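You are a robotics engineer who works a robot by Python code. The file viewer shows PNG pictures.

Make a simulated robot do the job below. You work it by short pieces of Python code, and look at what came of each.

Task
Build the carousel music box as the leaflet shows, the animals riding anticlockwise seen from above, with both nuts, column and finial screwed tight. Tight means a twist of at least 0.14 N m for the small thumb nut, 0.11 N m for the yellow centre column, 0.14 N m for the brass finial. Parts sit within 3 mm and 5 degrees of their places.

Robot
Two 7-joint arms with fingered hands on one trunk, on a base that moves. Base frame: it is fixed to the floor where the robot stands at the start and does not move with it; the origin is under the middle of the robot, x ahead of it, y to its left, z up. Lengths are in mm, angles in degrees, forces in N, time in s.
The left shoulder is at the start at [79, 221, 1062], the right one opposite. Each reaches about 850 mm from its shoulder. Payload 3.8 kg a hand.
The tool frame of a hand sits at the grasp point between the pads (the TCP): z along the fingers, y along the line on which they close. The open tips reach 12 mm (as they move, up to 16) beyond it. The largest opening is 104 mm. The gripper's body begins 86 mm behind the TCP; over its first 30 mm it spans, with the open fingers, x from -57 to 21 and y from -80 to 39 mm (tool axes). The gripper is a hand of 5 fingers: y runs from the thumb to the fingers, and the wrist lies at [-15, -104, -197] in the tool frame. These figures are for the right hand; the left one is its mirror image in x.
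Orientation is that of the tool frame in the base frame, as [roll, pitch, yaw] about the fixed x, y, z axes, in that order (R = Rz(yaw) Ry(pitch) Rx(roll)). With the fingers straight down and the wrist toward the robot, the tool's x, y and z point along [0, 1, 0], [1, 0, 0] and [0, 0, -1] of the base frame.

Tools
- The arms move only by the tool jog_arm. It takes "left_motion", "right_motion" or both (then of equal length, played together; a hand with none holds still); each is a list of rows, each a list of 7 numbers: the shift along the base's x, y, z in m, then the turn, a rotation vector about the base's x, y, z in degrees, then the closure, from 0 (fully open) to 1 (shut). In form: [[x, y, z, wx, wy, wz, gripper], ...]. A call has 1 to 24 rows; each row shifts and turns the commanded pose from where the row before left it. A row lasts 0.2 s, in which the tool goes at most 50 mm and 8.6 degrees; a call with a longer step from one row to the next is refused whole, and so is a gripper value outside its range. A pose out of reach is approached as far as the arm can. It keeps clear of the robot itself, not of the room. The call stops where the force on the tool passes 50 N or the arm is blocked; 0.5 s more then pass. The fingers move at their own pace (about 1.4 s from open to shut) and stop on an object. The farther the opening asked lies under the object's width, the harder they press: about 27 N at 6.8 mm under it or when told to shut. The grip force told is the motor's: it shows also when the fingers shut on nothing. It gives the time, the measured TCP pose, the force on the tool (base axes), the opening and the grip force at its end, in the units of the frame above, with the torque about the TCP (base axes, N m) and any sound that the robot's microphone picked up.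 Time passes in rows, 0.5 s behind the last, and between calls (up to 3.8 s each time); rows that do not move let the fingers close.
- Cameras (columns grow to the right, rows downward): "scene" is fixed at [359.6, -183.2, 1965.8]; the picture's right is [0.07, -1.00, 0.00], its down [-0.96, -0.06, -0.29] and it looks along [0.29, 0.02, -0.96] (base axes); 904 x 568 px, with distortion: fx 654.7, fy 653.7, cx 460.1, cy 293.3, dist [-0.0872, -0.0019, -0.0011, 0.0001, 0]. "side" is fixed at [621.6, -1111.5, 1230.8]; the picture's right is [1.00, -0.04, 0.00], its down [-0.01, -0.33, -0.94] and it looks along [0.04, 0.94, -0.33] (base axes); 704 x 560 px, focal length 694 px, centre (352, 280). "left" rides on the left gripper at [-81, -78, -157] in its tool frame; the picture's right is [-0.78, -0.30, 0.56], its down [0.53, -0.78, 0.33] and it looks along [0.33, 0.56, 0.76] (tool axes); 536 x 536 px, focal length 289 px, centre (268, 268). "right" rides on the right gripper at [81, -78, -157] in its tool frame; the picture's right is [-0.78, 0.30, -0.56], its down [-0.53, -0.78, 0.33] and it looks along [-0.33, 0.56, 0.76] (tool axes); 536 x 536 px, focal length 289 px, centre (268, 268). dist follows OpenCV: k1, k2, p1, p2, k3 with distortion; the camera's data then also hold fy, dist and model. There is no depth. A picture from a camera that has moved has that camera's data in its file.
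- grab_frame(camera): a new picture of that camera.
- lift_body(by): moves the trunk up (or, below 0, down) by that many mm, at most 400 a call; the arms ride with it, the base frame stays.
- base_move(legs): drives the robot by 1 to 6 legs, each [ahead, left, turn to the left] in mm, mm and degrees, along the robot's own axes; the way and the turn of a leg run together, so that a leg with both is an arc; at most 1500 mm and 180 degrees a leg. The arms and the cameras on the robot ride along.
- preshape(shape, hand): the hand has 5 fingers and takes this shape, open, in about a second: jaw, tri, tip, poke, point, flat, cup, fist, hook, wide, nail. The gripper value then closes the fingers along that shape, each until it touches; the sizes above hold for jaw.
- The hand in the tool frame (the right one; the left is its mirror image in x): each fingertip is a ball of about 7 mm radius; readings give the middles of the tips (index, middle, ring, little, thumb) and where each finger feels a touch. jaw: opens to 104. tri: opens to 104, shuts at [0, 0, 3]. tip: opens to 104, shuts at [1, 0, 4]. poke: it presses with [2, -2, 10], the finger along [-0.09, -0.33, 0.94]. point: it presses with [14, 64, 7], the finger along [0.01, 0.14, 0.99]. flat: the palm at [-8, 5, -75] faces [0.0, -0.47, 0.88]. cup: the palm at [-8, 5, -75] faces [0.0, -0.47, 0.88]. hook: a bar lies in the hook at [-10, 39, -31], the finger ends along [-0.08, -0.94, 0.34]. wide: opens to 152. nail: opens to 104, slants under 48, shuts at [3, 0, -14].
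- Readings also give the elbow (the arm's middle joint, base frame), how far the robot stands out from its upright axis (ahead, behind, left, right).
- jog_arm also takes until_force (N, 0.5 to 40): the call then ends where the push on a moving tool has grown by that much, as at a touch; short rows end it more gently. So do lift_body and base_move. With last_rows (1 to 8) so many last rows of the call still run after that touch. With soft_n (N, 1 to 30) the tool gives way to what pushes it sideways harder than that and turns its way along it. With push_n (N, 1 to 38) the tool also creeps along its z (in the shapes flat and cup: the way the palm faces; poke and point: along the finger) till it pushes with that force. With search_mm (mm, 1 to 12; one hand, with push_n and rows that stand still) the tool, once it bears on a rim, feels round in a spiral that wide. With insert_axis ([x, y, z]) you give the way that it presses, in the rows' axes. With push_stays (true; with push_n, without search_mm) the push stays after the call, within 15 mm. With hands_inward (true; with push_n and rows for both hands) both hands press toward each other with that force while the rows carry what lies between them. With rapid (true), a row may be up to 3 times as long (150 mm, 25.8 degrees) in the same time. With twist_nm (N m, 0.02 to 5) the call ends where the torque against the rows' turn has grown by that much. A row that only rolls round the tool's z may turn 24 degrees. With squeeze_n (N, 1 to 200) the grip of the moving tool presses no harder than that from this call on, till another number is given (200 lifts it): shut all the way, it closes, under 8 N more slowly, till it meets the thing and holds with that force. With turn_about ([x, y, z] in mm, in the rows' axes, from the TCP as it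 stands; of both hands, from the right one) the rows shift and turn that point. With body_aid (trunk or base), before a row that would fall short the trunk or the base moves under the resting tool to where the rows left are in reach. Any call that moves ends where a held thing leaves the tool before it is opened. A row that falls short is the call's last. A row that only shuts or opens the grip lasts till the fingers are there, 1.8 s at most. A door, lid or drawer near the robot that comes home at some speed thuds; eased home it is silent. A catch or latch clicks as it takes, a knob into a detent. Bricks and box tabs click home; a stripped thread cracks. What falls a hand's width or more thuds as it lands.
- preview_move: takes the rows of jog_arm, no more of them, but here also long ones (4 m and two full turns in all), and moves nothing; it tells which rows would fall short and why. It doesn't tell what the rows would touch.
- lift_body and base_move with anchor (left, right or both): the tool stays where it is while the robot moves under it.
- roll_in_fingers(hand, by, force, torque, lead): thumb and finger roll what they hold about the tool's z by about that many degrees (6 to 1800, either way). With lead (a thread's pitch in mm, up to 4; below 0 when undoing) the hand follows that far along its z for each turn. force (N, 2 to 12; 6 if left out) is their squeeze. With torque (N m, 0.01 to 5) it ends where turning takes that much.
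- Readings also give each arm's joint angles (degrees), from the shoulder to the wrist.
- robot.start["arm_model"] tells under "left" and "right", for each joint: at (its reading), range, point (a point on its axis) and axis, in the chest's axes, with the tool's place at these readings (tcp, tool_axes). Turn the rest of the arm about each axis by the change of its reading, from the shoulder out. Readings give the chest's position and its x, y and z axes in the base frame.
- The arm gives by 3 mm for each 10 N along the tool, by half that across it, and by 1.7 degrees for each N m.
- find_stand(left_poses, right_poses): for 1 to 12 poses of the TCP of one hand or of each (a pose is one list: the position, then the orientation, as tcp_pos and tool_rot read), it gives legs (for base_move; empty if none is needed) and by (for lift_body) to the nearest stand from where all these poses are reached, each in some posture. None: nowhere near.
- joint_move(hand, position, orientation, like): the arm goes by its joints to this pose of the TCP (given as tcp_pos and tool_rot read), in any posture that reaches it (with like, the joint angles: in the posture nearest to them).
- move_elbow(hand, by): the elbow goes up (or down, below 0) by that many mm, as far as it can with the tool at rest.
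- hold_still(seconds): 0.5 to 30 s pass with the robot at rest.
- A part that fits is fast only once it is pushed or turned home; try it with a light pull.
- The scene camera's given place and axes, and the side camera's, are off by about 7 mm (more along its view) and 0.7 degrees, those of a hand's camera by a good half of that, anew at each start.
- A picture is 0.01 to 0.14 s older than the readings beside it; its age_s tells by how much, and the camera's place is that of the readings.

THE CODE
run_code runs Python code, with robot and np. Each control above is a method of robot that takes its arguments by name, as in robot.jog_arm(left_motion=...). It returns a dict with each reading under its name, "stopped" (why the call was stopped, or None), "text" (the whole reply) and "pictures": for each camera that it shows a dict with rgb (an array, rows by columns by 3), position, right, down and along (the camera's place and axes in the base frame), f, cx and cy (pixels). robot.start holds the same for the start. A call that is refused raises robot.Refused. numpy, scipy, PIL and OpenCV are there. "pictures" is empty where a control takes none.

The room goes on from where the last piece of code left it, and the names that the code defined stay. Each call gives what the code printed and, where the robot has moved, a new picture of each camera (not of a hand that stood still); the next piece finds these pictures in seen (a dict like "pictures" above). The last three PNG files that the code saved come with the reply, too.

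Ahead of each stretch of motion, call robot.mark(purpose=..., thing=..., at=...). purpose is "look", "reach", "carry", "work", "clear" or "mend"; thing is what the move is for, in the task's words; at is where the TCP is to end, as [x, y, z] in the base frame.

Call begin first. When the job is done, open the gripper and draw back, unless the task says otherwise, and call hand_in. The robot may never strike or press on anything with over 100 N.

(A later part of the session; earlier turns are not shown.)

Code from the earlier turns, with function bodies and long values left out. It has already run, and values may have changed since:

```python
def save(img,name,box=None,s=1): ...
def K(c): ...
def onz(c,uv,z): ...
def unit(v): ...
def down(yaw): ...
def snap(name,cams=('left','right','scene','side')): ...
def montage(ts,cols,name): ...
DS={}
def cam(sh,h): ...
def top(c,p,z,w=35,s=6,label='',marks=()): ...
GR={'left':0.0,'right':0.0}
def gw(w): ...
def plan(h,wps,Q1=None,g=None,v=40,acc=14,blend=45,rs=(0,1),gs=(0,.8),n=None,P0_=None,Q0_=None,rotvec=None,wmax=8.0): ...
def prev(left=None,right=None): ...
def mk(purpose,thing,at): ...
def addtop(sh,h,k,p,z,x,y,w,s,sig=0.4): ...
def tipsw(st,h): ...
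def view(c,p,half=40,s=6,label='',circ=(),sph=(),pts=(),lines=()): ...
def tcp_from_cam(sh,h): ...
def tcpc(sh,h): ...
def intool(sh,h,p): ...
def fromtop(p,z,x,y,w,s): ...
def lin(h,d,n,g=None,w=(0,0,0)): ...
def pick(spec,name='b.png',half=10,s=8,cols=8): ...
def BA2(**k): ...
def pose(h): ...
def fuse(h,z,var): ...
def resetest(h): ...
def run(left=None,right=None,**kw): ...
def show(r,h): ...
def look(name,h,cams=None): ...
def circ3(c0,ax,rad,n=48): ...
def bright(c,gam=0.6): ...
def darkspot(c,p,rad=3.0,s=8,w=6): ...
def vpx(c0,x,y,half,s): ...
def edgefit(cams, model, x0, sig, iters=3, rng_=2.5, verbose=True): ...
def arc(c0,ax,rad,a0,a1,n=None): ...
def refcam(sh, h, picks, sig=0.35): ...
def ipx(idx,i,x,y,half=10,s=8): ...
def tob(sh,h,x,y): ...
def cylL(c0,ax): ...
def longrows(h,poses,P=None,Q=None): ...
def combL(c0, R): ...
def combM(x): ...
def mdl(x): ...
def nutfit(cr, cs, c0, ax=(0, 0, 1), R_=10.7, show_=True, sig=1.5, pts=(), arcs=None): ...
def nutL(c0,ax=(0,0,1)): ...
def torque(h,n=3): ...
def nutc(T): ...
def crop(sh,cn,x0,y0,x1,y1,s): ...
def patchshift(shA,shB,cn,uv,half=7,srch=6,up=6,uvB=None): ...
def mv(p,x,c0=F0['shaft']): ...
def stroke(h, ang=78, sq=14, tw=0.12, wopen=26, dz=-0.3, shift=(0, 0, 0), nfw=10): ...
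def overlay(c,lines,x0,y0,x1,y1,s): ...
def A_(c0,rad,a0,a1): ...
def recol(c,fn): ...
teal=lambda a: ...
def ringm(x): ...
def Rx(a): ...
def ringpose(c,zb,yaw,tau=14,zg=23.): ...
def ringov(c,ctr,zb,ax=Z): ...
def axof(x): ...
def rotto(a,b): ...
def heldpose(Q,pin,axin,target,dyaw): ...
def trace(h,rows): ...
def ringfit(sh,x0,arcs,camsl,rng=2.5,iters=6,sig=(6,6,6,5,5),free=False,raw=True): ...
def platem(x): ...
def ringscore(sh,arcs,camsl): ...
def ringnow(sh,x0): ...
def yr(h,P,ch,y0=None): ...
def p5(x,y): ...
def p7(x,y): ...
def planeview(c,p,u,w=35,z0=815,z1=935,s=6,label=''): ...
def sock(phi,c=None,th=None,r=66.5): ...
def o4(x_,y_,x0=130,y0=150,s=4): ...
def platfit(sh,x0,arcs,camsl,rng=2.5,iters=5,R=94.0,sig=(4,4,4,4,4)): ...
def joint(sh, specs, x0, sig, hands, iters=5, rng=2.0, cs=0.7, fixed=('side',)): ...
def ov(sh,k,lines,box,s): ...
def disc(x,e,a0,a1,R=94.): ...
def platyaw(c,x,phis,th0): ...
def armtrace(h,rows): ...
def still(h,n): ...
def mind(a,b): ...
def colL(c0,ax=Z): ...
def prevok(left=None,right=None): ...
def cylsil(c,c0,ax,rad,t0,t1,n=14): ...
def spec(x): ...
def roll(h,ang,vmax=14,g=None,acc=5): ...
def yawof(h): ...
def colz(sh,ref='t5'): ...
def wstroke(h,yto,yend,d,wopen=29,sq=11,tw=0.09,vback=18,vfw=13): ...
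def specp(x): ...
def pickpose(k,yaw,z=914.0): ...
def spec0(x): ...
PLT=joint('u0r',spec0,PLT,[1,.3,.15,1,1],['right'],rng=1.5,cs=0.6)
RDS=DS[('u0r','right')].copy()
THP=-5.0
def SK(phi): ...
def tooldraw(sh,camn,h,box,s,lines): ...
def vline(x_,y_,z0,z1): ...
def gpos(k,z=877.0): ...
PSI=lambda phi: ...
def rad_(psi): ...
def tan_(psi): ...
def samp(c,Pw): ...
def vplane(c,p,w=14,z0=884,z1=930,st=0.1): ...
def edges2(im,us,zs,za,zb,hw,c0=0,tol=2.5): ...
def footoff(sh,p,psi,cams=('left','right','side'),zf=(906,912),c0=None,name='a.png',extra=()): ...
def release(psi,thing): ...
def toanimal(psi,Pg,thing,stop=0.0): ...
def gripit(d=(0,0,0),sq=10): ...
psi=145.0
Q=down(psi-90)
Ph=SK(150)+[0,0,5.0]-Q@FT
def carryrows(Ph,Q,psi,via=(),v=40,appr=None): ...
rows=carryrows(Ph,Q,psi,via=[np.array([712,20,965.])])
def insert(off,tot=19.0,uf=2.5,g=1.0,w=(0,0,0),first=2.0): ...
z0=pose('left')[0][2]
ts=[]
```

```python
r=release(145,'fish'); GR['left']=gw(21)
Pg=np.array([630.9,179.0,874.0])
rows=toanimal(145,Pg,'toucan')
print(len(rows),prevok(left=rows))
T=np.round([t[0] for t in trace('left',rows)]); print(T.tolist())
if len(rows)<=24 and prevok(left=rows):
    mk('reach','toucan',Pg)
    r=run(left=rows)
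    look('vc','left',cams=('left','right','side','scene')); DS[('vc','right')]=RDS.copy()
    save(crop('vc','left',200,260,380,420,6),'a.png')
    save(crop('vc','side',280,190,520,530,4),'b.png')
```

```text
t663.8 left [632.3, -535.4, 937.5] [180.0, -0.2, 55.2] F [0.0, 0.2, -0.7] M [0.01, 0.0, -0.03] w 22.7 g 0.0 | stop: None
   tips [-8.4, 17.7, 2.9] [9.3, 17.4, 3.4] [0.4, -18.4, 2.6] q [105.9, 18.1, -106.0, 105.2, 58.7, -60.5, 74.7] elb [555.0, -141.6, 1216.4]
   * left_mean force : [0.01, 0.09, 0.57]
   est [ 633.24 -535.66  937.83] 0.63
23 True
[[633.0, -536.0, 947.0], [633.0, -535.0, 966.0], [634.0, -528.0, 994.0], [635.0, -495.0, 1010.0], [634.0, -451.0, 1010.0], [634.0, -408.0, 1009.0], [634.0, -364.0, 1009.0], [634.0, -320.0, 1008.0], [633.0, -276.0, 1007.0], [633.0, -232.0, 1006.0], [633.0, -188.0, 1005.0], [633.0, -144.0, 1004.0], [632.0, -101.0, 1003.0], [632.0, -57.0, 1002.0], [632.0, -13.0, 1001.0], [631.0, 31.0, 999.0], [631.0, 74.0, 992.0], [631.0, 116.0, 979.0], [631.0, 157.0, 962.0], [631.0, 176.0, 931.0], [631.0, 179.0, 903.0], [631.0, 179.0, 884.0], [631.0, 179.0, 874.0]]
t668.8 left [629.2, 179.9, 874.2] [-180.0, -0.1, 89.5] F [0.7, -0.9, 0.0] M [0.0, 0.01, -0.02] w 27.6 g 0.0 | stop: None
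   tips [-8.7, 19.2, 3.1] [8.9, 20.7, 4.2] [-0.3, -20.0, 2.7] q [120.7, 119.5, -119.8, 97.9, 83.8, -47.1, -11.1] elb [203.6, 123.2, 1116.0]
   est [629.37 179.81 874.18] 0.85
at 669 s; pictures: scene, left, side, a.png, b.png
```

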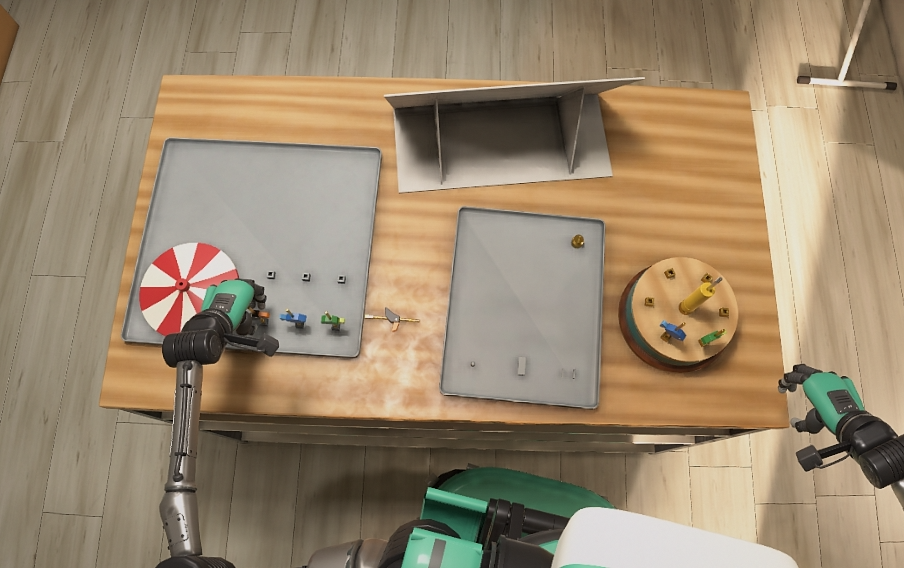

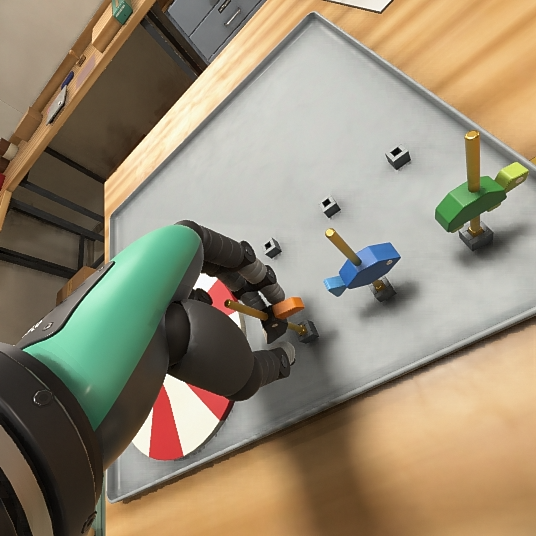

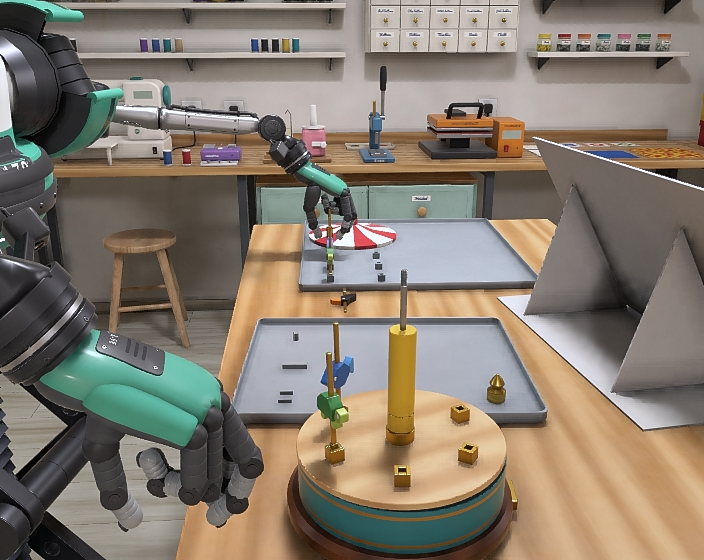

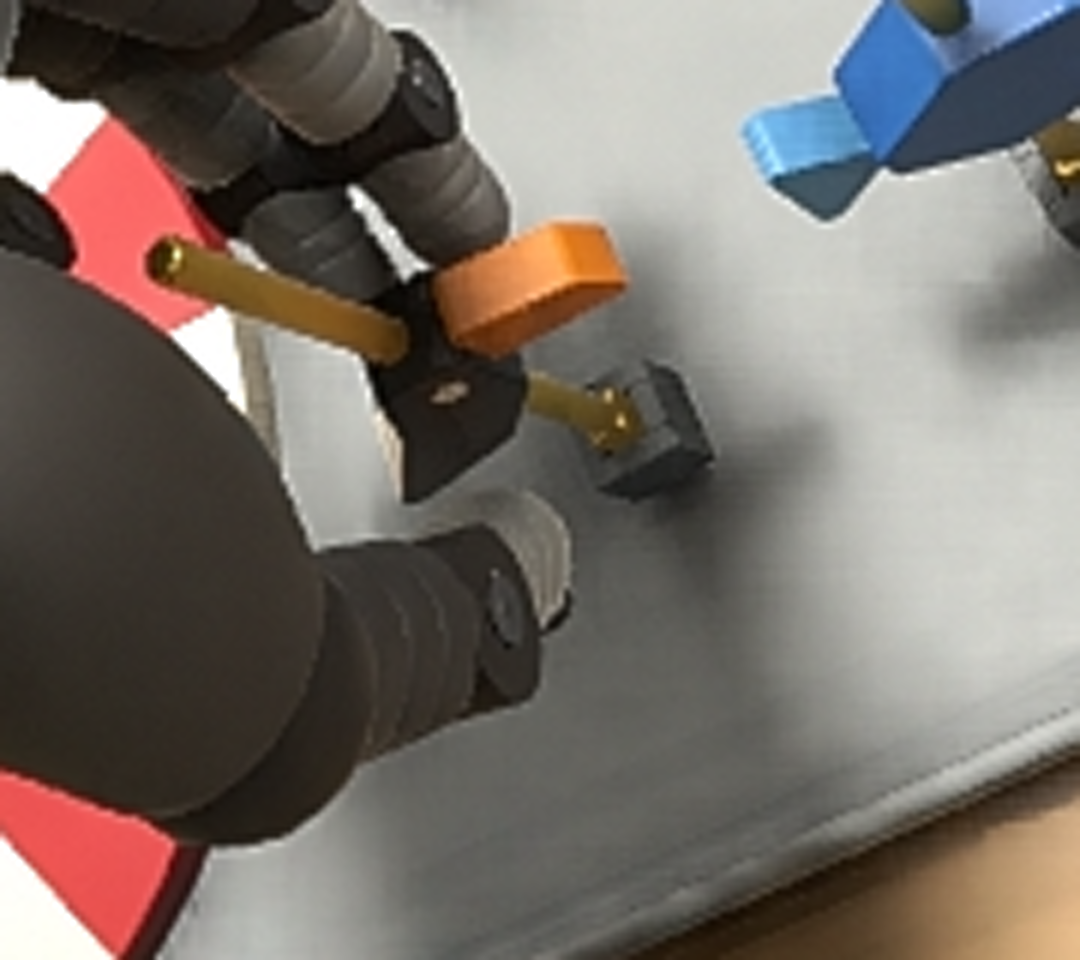

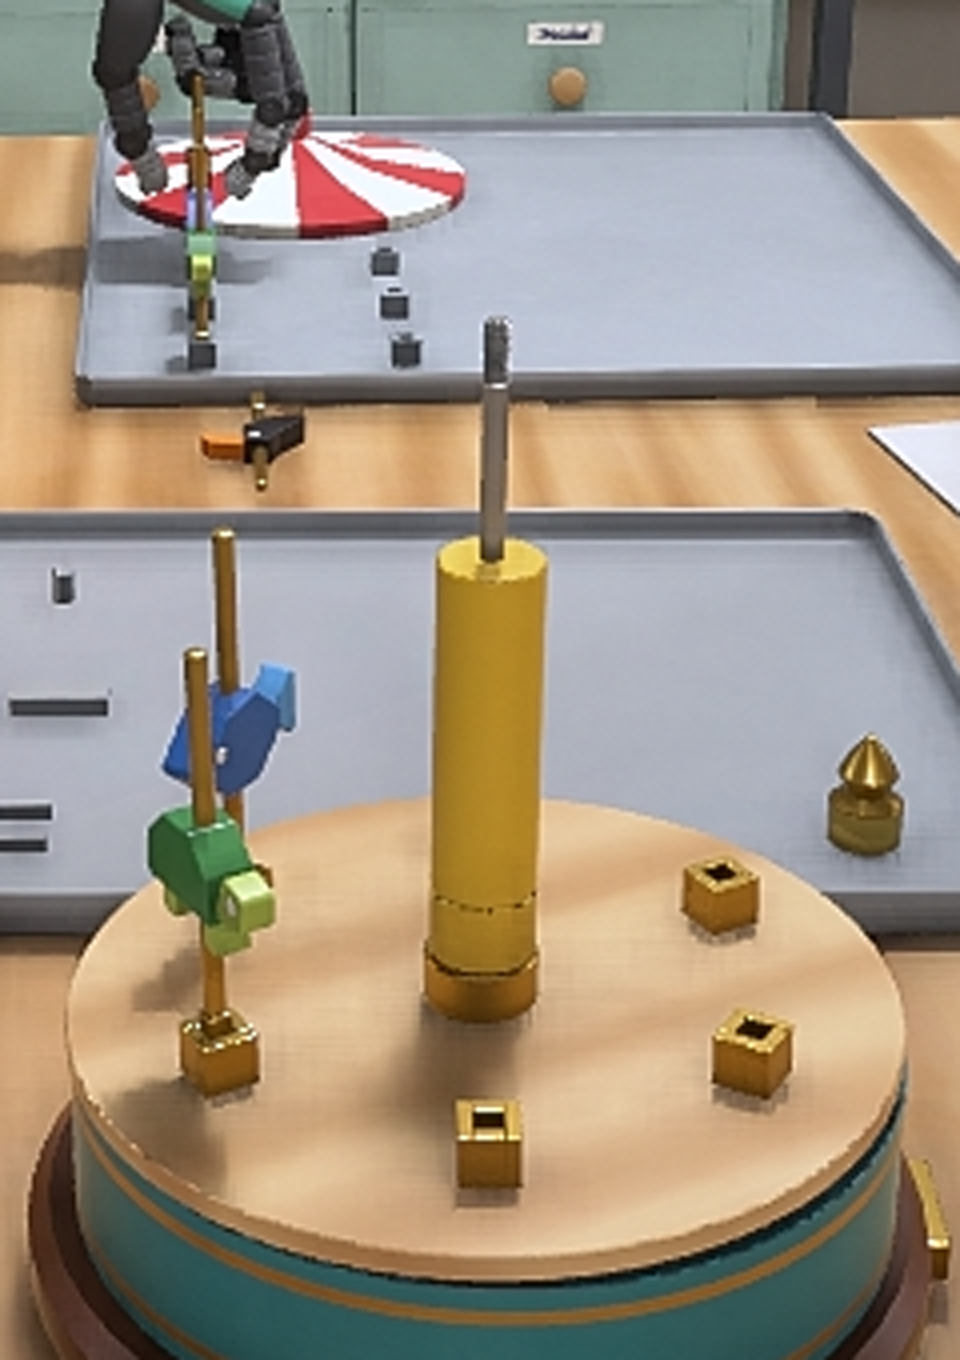

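```python
c=cam('vc','left')
px=lambda x,y:(200+(x+0.5)/6-0.5,260+(y+0.5)/6-0.5)
for uv,z in ((px(168,258),922.2),(px(392,342),885.7),(px(604,421),838.3)):
    p=onz(c,uv,z); print(np.round(p,1),np.round(intool('vc','left',p),1))
print('turtle ref'); c=cam('v2','left')
for uv,z in ((px(176,299),922.2),(px(410,375),885.5)):
    p=onz(c,uv,z); print(np.round(p,1),np.round(intool('v2','left',p),1))
```

```text
[629.7 175.5 922.2] [ -4.1   0.3 -48.4]
[629.9 176.  885.7] [ -3.6   0.3 -11.9]
[629.5 176.  838.3] [-3.6 -0.2 35.5]
turtle ref
[720.   44.6 922.2] [  0.2  -0.2 -42.8]
[719.   43.1 885.5] [-1.3 -1.2 -6.1]
at 669 s; pictures: none, as the robot has not moved
```

```python
r=gripit((1.2,-1.0,0))
psi=85.8; Q=down(psi-90); FT=np.array([-2.6,-1.0,51.3]); Ph=sock(90,c=PLT,th=THP+0.8,r=66.2) if False else np.array([*(np.array(PLT[:2])+66.2*rad_(psi)[:2]),898.4+4.0])-Q@FT
rows=carryrows(Ph,Q,psi,via=[np.array([650,150,985.]),np.array([665,60,1000.])],v=44)
print(Ph,len(rows),prevok(left=rows))
print(np.round([t[0] for t in trace('left',rows)]).tolist())
look('vd','left'); save(crop('vd','left',200,260,380,420,6),'a.png')
```

```text
t670.5 left [630.6, 179.7, 875.3] [179.9, -0.2, 89.5] F [-0.4, 1.2, 0.4] M [0.0, 0.01, 0.02] w 9.7 g 9.8 | stop: None
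   tips [-8.9, 9.6, 4.2] [8.5, 10.5, 4.0] [-0.2, -13.7, 3.8] q [120.7, 119.3, -119.9, 98.0, 83.6, -46.9, -10.7] elb [203.6, 123.2, 1116.0]
   * left_touch : [[-8.2, 3.8, 3.7], [8.0, 4.3, 4.1], None, None, [0.0, -7.4, 2.8]]
   est [630.72 179.   874.3 ] 0.52
[ 695.56 -504.92  953.7 ] 25 True
[[631.0, 179.0, 877.0], [631.0, 179.0, 882.0], [631.0, 179.0, 890.0], [631.0, 179.0, 899.0], [631.0, 178.0, 916.0], [636.0, 171.0, 940.0], [645.0, 155.0, 969.0], [655.0, 120.0, 989.0], [661.0, 79.0, 996.0], [666.0, 37.0, 998.0], [669.0, -5.0, 997.0], [672.0, -47.0, 995.0], [675.0, -89.0, 993.0], [677.0, -131.0, 991.0], [680.0, -173.0, 989.0], [683.0, -215.0, 987.0], [685.0, -256.0, 986.0], [688.0, -298.0, 984.0], [691.0, -340.0, 982.0], [693.0, -382.0, 980.0], [695.0, -424.0, 977.0], [696.0, -458.0, 973.0], [696.0, -484.0, 967.0], [696.0, -499.0, 960.0], [696.0, -505.0, 954.0]]
at 670 s; pictures: scene, left, side, a.png
```

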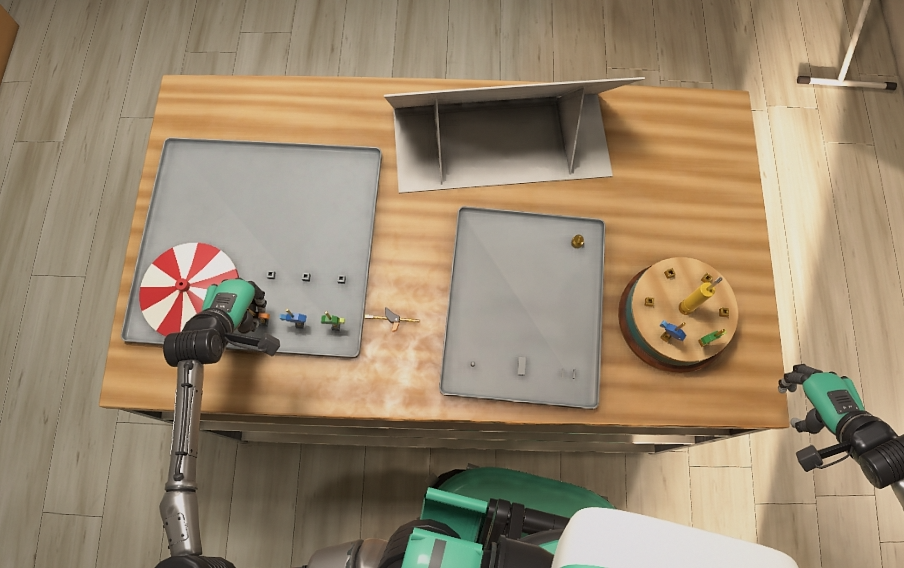

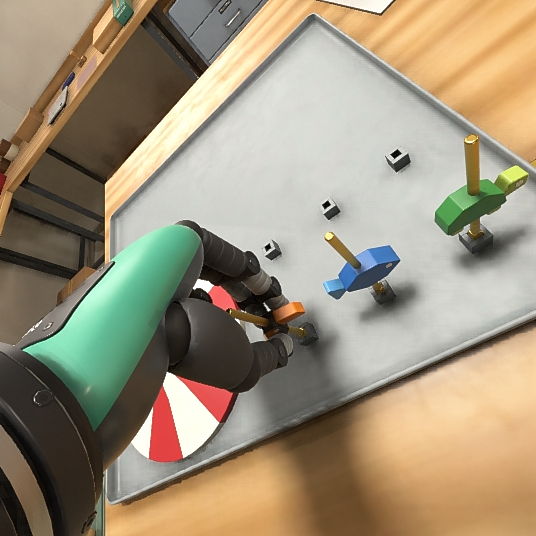

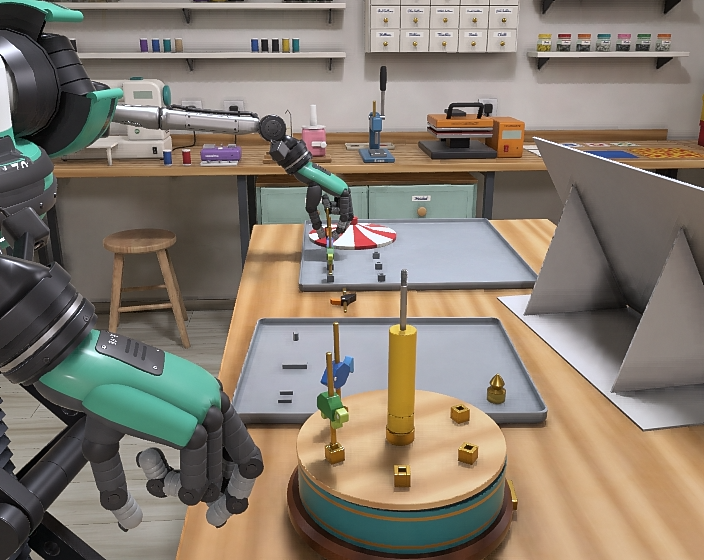

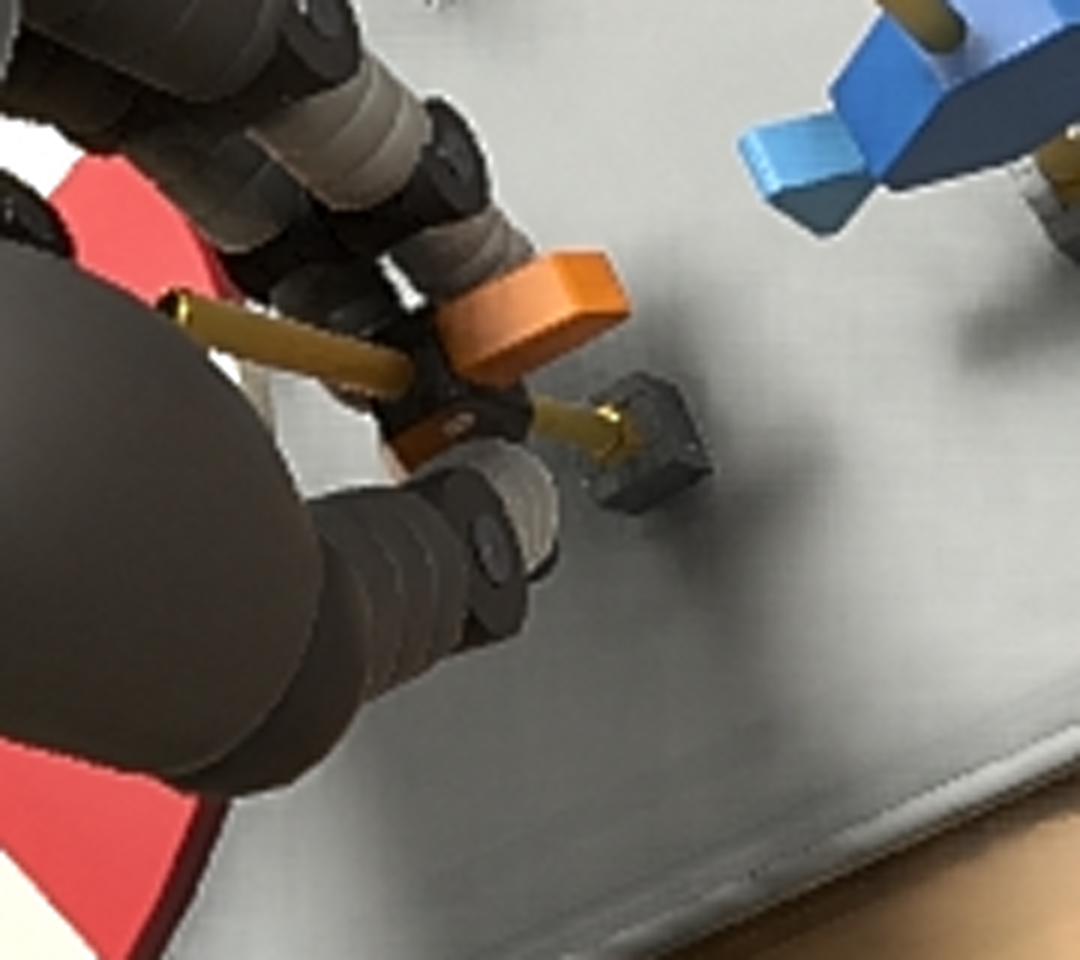

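```python
mk('carry','toucan',Ph-[0,0,16])
r=run(left=[[0,0,d/1000,0,0,0,1.0] for d in (2.5,5,8.5,12,10,5)])
look('ve','left'); save(crop('ve','left',200,260,380,420,6),'a.png')
save(crop('ve','side',295,160,365,300,8),'b.png')
```

```text
t672.3 left [631.1, 178.6, 917.6] [179.9, -0.2, 89.5] F [-0.6, 0.6, -0.5] M [-0.01, -0.03, -0.01] w 8.1 g 10.6 | stop: None
   tips [-8.9, 9.6, 4.2] [9.4, 8.9, 3.6] [-0.8, -13.3, 2.8] q [121.6, 120.1, -113.8, 100.1, 83.2, -54.1, -9.6] elb [207.3, 124.5, 1117.1]
   * left_touch : [[-8.1, 4.7, 2.0], [9.3, 4.6, 3.8], None, None, [0.3, -7.2, 3.2]]
   est [630.98 178.96 917.52] 0.45
at 672 s; pictures: scene, left, side, a.png, b.png
```

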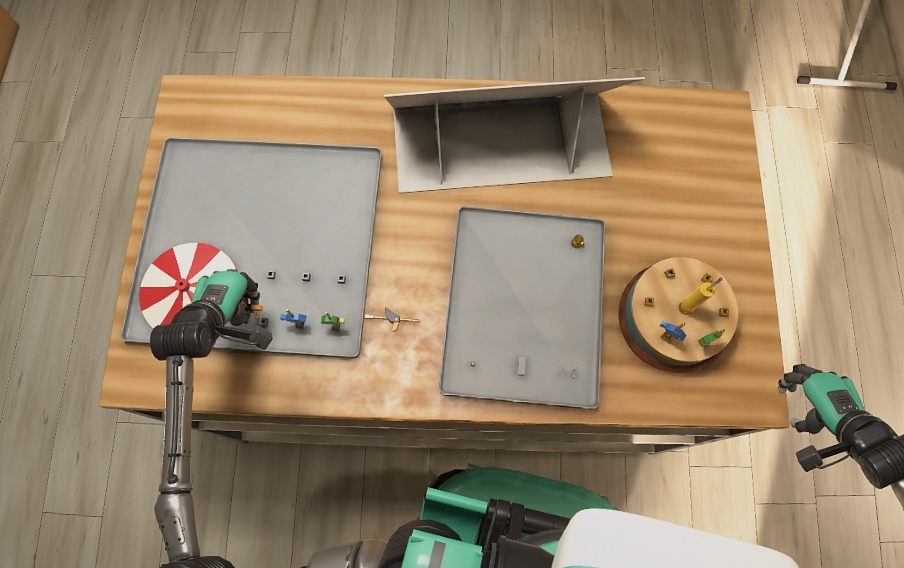

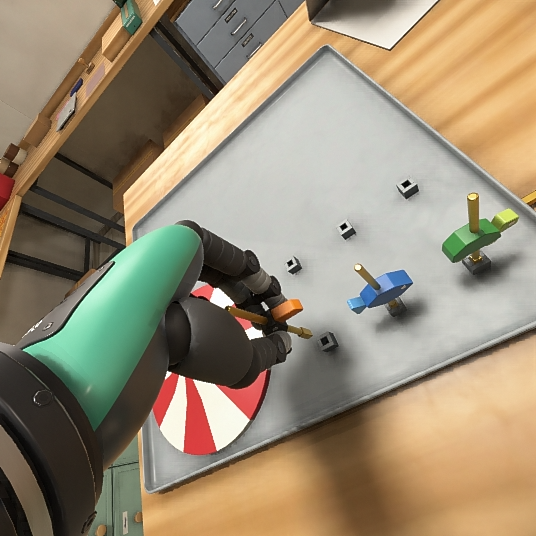

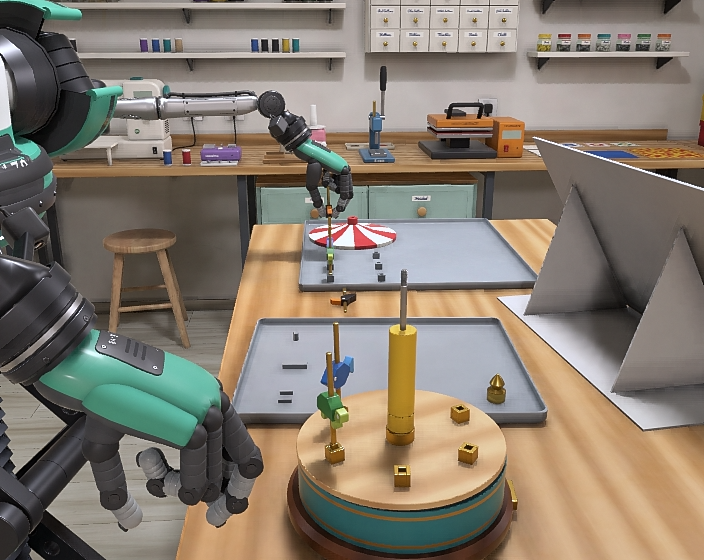

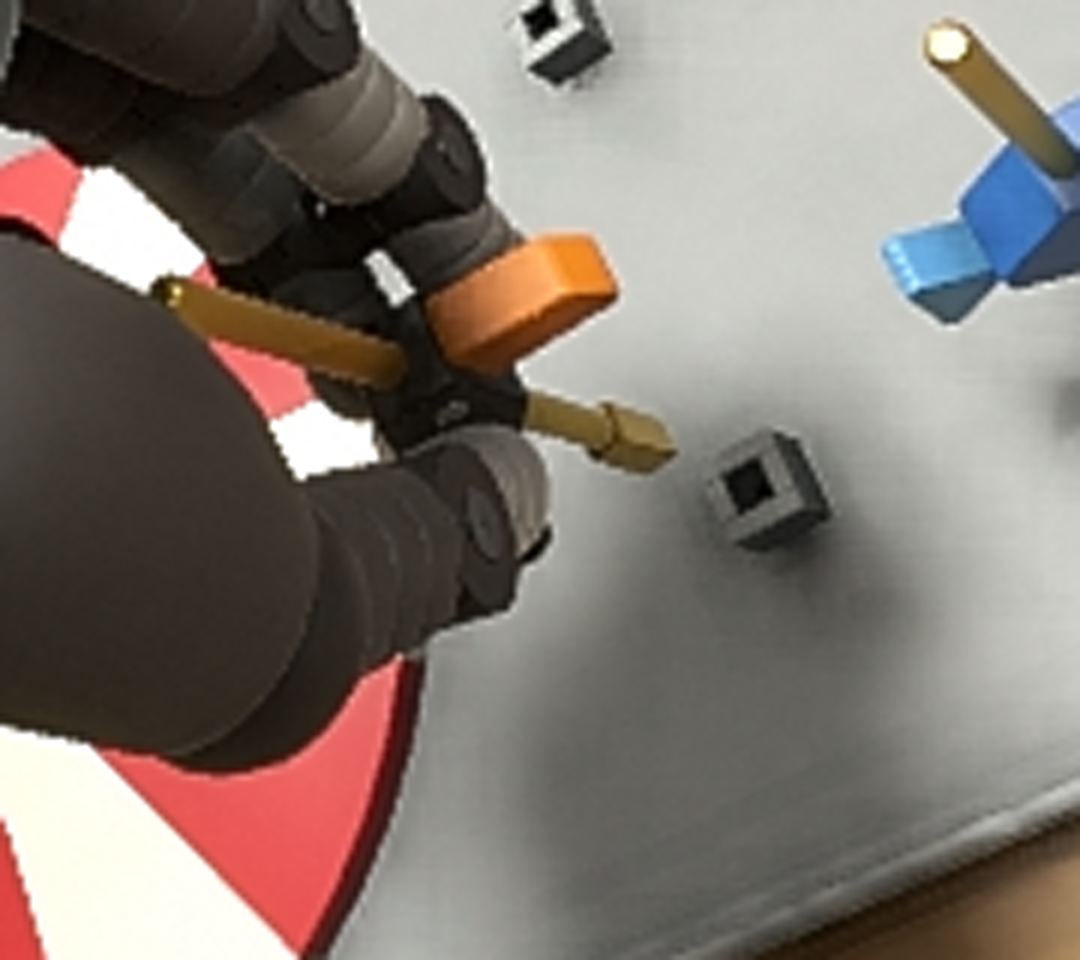

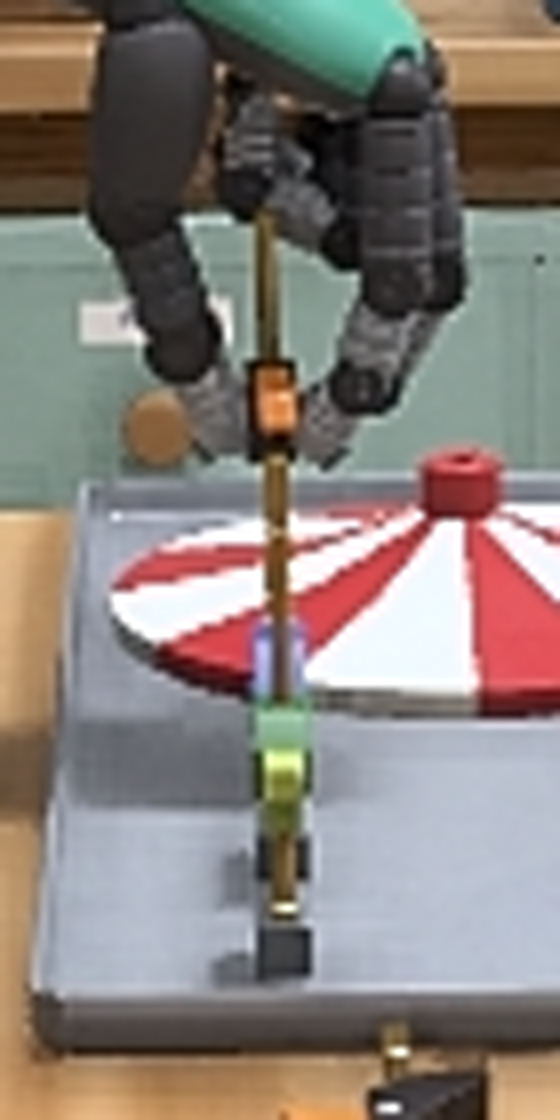

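```python
snap('vf',cams=('left','side'))
for uv in ((298,304),(228,309),(308,334)):
    print(uv,patchshift('ve','vf','left',uv))
c=cam('ve','left'); P=tcpc('ve','left')
print(P)
Pz=pose('left')[0][2]
for uv,z in ((px(170,294),Pz+47.9),(px(392,366),Pz+11.4),(px(606,433),Pz-36),(px(655,447),Pz-51.6)):
    p=onz(c,uv,z); print(np.round(intool('ve','left',p),1))
print('turtle'); c=cam('v3','left'); Pz=911.8
for uv,z in ((px(176,294),Pz+42.7),(px(410,375),Pz+6),(px(598,447),Pz-41.2),(px(648,468),Pz-56.8)):
    p=onz(c,uv,z); print(np.round(intool('v3','left',p),1))
```

```text
(298, 304) (array([0., 0.]), np.float32(0.9987326))
(228, 309) (array([0., 0.]), np.float32(0.9990681))
(308, 334) (array([0., 0.]), np.float32(0.99759877))
(array([630.88, 178.86, 917.37]), array([[ 0.01,  1.  ,  0.  ],
       [ 1.  , -0.01,  0.  ],
       [ 0.  ,  0.  , -1.  ]]))
[ -3.   -2.8 -47.9]
[ -2.4  -1.9 -11.4]
[-3.1 -1.5 36. ]
[-2.6 -0.5 51.6]
turtle
[  0.    0.3 -42.7]
[-1.3 -1.2 -6. ]
[ 0.8 -0.6 41.2]
[ 1.5 -0.7 56.8]
at 672 s; pictures: none, as the robot has not moved
```

```python
Q0=down(psi-90-1.5); ax=unit(np.array([0,2.0,99.])); Q=rotto(Q0@ax,np.array([0,0,-1.]))@Q0
FT=np.array([-2.8,-0.8,51.6]); SKP=lambda psi:np.array([*(np.array(PLT[:2])+66.2*rad_(psi)[:2]),898.4])
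Ph=SKP(psi)+[0,0,4.0]-Q@FT
P=pose('left')[0]
wps=[np.array([645,165,975.]),np.array([665,70,995.]),Ph+[0,70,24]+rad_(psi)*8,Ph+[0,8,13]+rad_(psi)*3,Ph]
rows=plan('left',wps,Q,v=40,acc=8,rs=(0.12,0.82))
print(Ph,len(rows)); assert prevok(left=rows)
r=run(left=rows)
look('vg','left',cams=('left','right','side','scene')); DS[('vg','right')]=RDS.copy()
off=footoff('vg',SKP(psi),psi)
```

```text
[ 695.64 -505.84  953.97] 23
t677.2 left [696.2, -504.4, 953.7] [-178.8, 0.5, -5.2] F [0.8, 0.1, -0.2] M [-0.02, -0.01, -0.03] w 7.6 g 10.5 | stop: None
   tips [-10.0, 10.1, 3.4] [7.7, 8.5, 3.4] [-0.8, -13.3, 2.8] q [104.5, 21.4, -105.2, 77.4, 123.5, -50.8, -41.1] elb [554.8, -126.4, 1207.3]
   * left_touch : [[-8.4, 4.9, 3.1], [8.6, 4.2, 4.4], None, None, [1.7, -7.2, 2.9]]
   est [ 696.16 -504.5   953.72] 0.86
left u [-0.75 -0.67] sock [-10.7    7.35] w 12.8 foot [-5.15  3.18] w 5.9 off 0.69
right u [ 0.5  -0.87] sock [-8.89  9.01] w 12.9 foot [-4.77  1.97] w 4.9 off -1.46
side u [ 0.99 -0.11] sock [-9.23  6.77] w 15.4 foot [-5.7   2.94] w 8.3 off -0.15
foot - socket [-0.76  0.65] res [-0.56  0.52 -0.68]
at 677 s; pictures: scene, left, side, a.png
```

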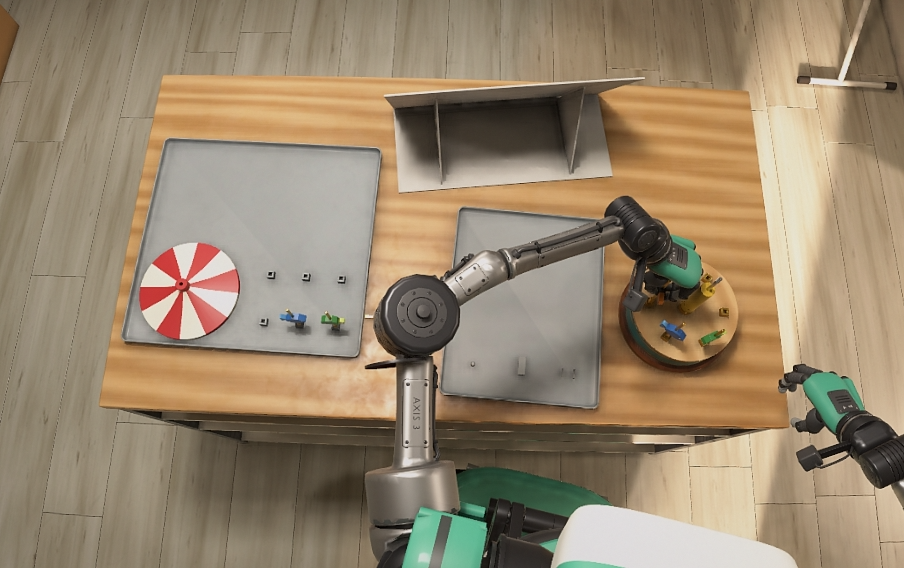

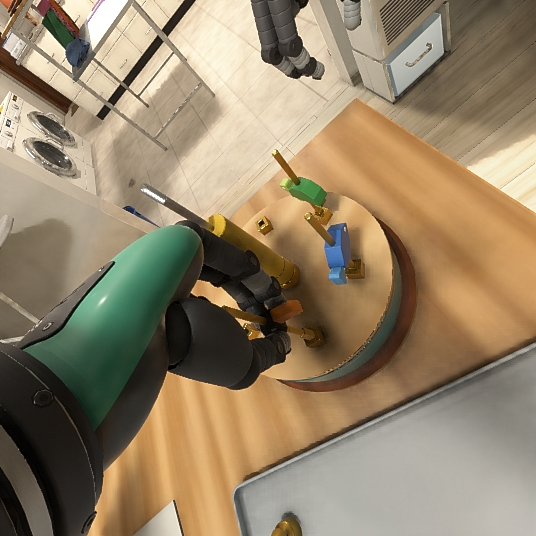

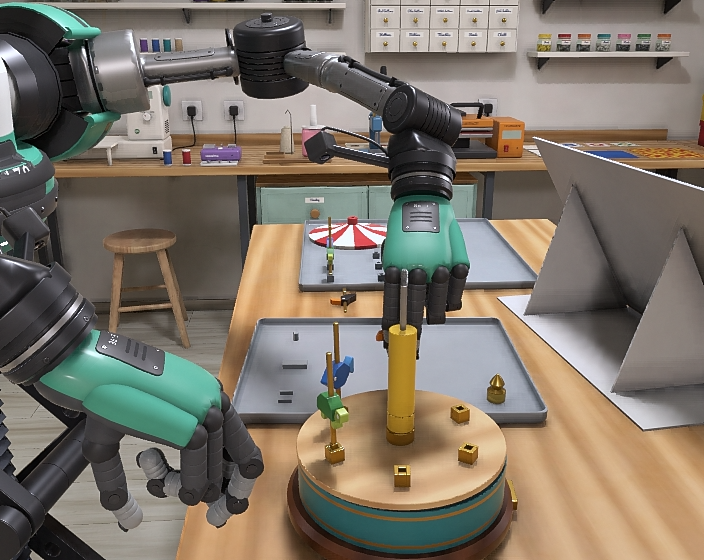

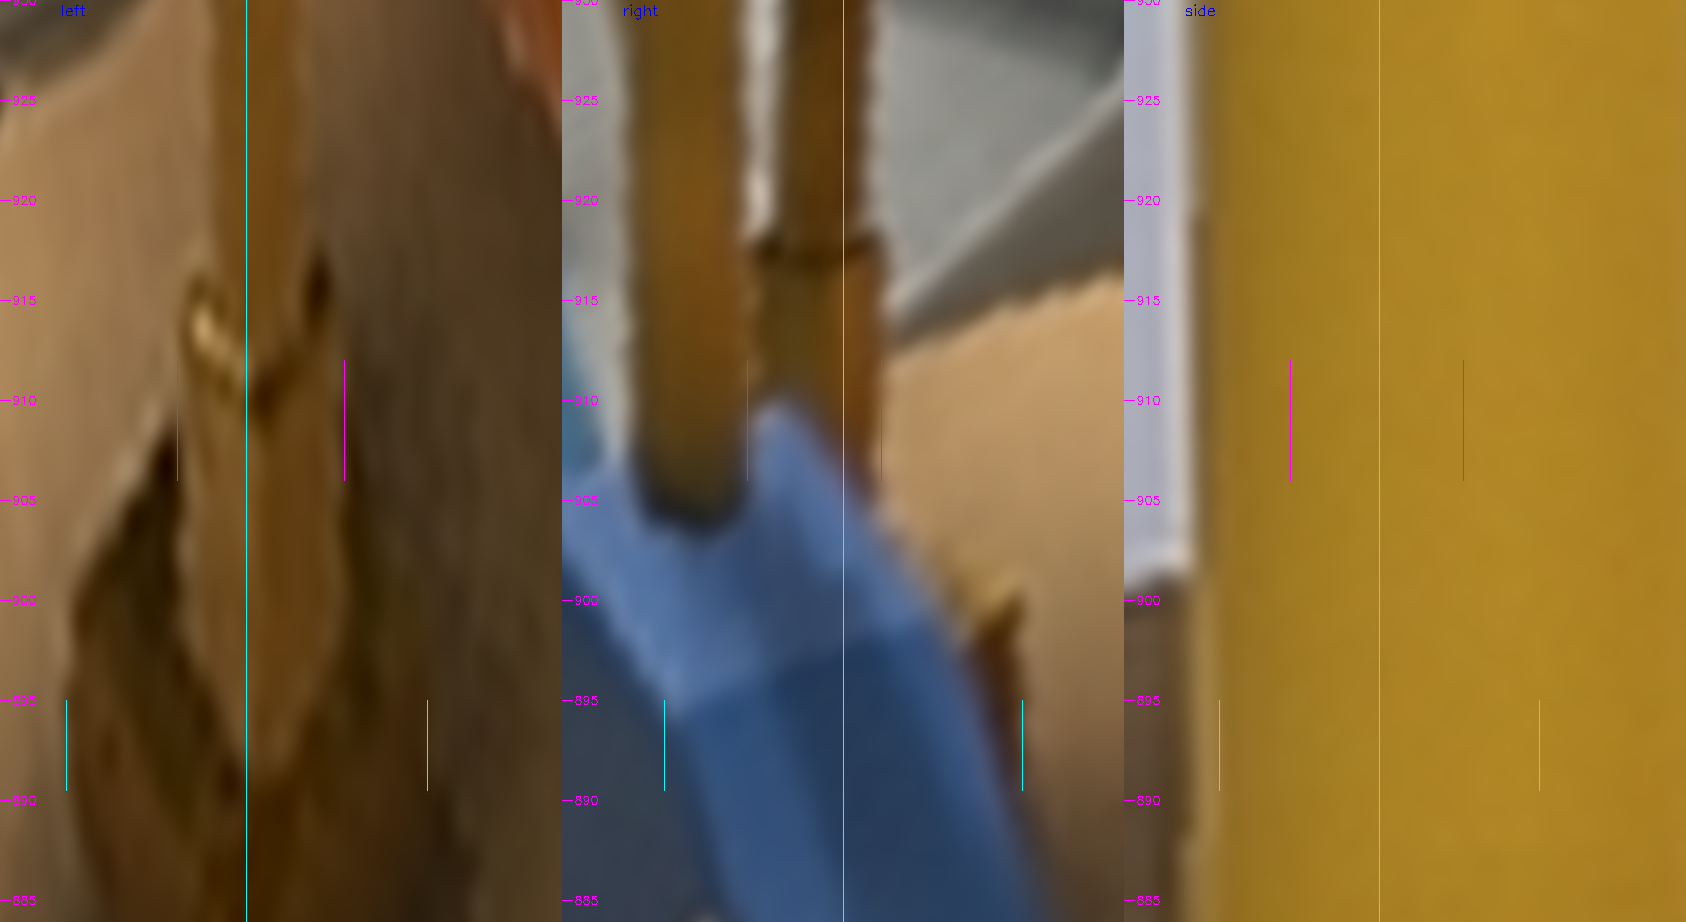

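```python
z0=pose('left')[0][2]
r=insert([-1.7,0.85],tot=17.6,first=2)
look('vh','left',cams=('left','right','side','scene')); DS[('vh','right')]=RDS.copy()
print('dz',pose('left')[0][2]-z0)
off=footoff('vh',SKP(psi),psi,zf=(907,912),cams=('left','right'))
save(crop('vh','right',60,0,300,240,4),'b.png')
```

```text
t680.1 left [697.4, -505.5, 936.4] [-178.8, 0.4, -5.3] F [-0.2, 0.5, 3.0] M [0.03, 0.0, -0.01] w 7.1 g 10.3 | stop: stopped in row 10 (left hand): the force on the tool changed by as much as was asked; the commanded pose now lies on the row's line, as far along as the tool got
   tips [-8.3, 10.6, 4.2] [7.4, 8.1, 3.0] [-0.7, -12.5, 3.0] q [102.6, 21.0, -105.5, 76.4, 122.9, -49.6, -42.2] elb [557.8, -132.4, 1196.9]
   * left_touch : [[-8.3, 4.7, 2.7], [8.1, 3.3, 2.7], None, None, [0.7, -7.6, 2.8]]
   est [ 697.4 -505.5  936.4] 0.89
dz -16.8250423789259
left u [-0.75 -0.66] sock [-7.41  7.25] w 10.4 foot [-3.75  2.67] w 4.5 off -0.46
right u [ 0.5  -0.87] sock [-6.68 10.24] w 12.2 foot [-4.37  3.81] w 5.9 off -2.06
foot - socket [-0.98  1.82] res [0. 0.]
at 680 s; pictures: scene, left, side, a.png, b.png
```

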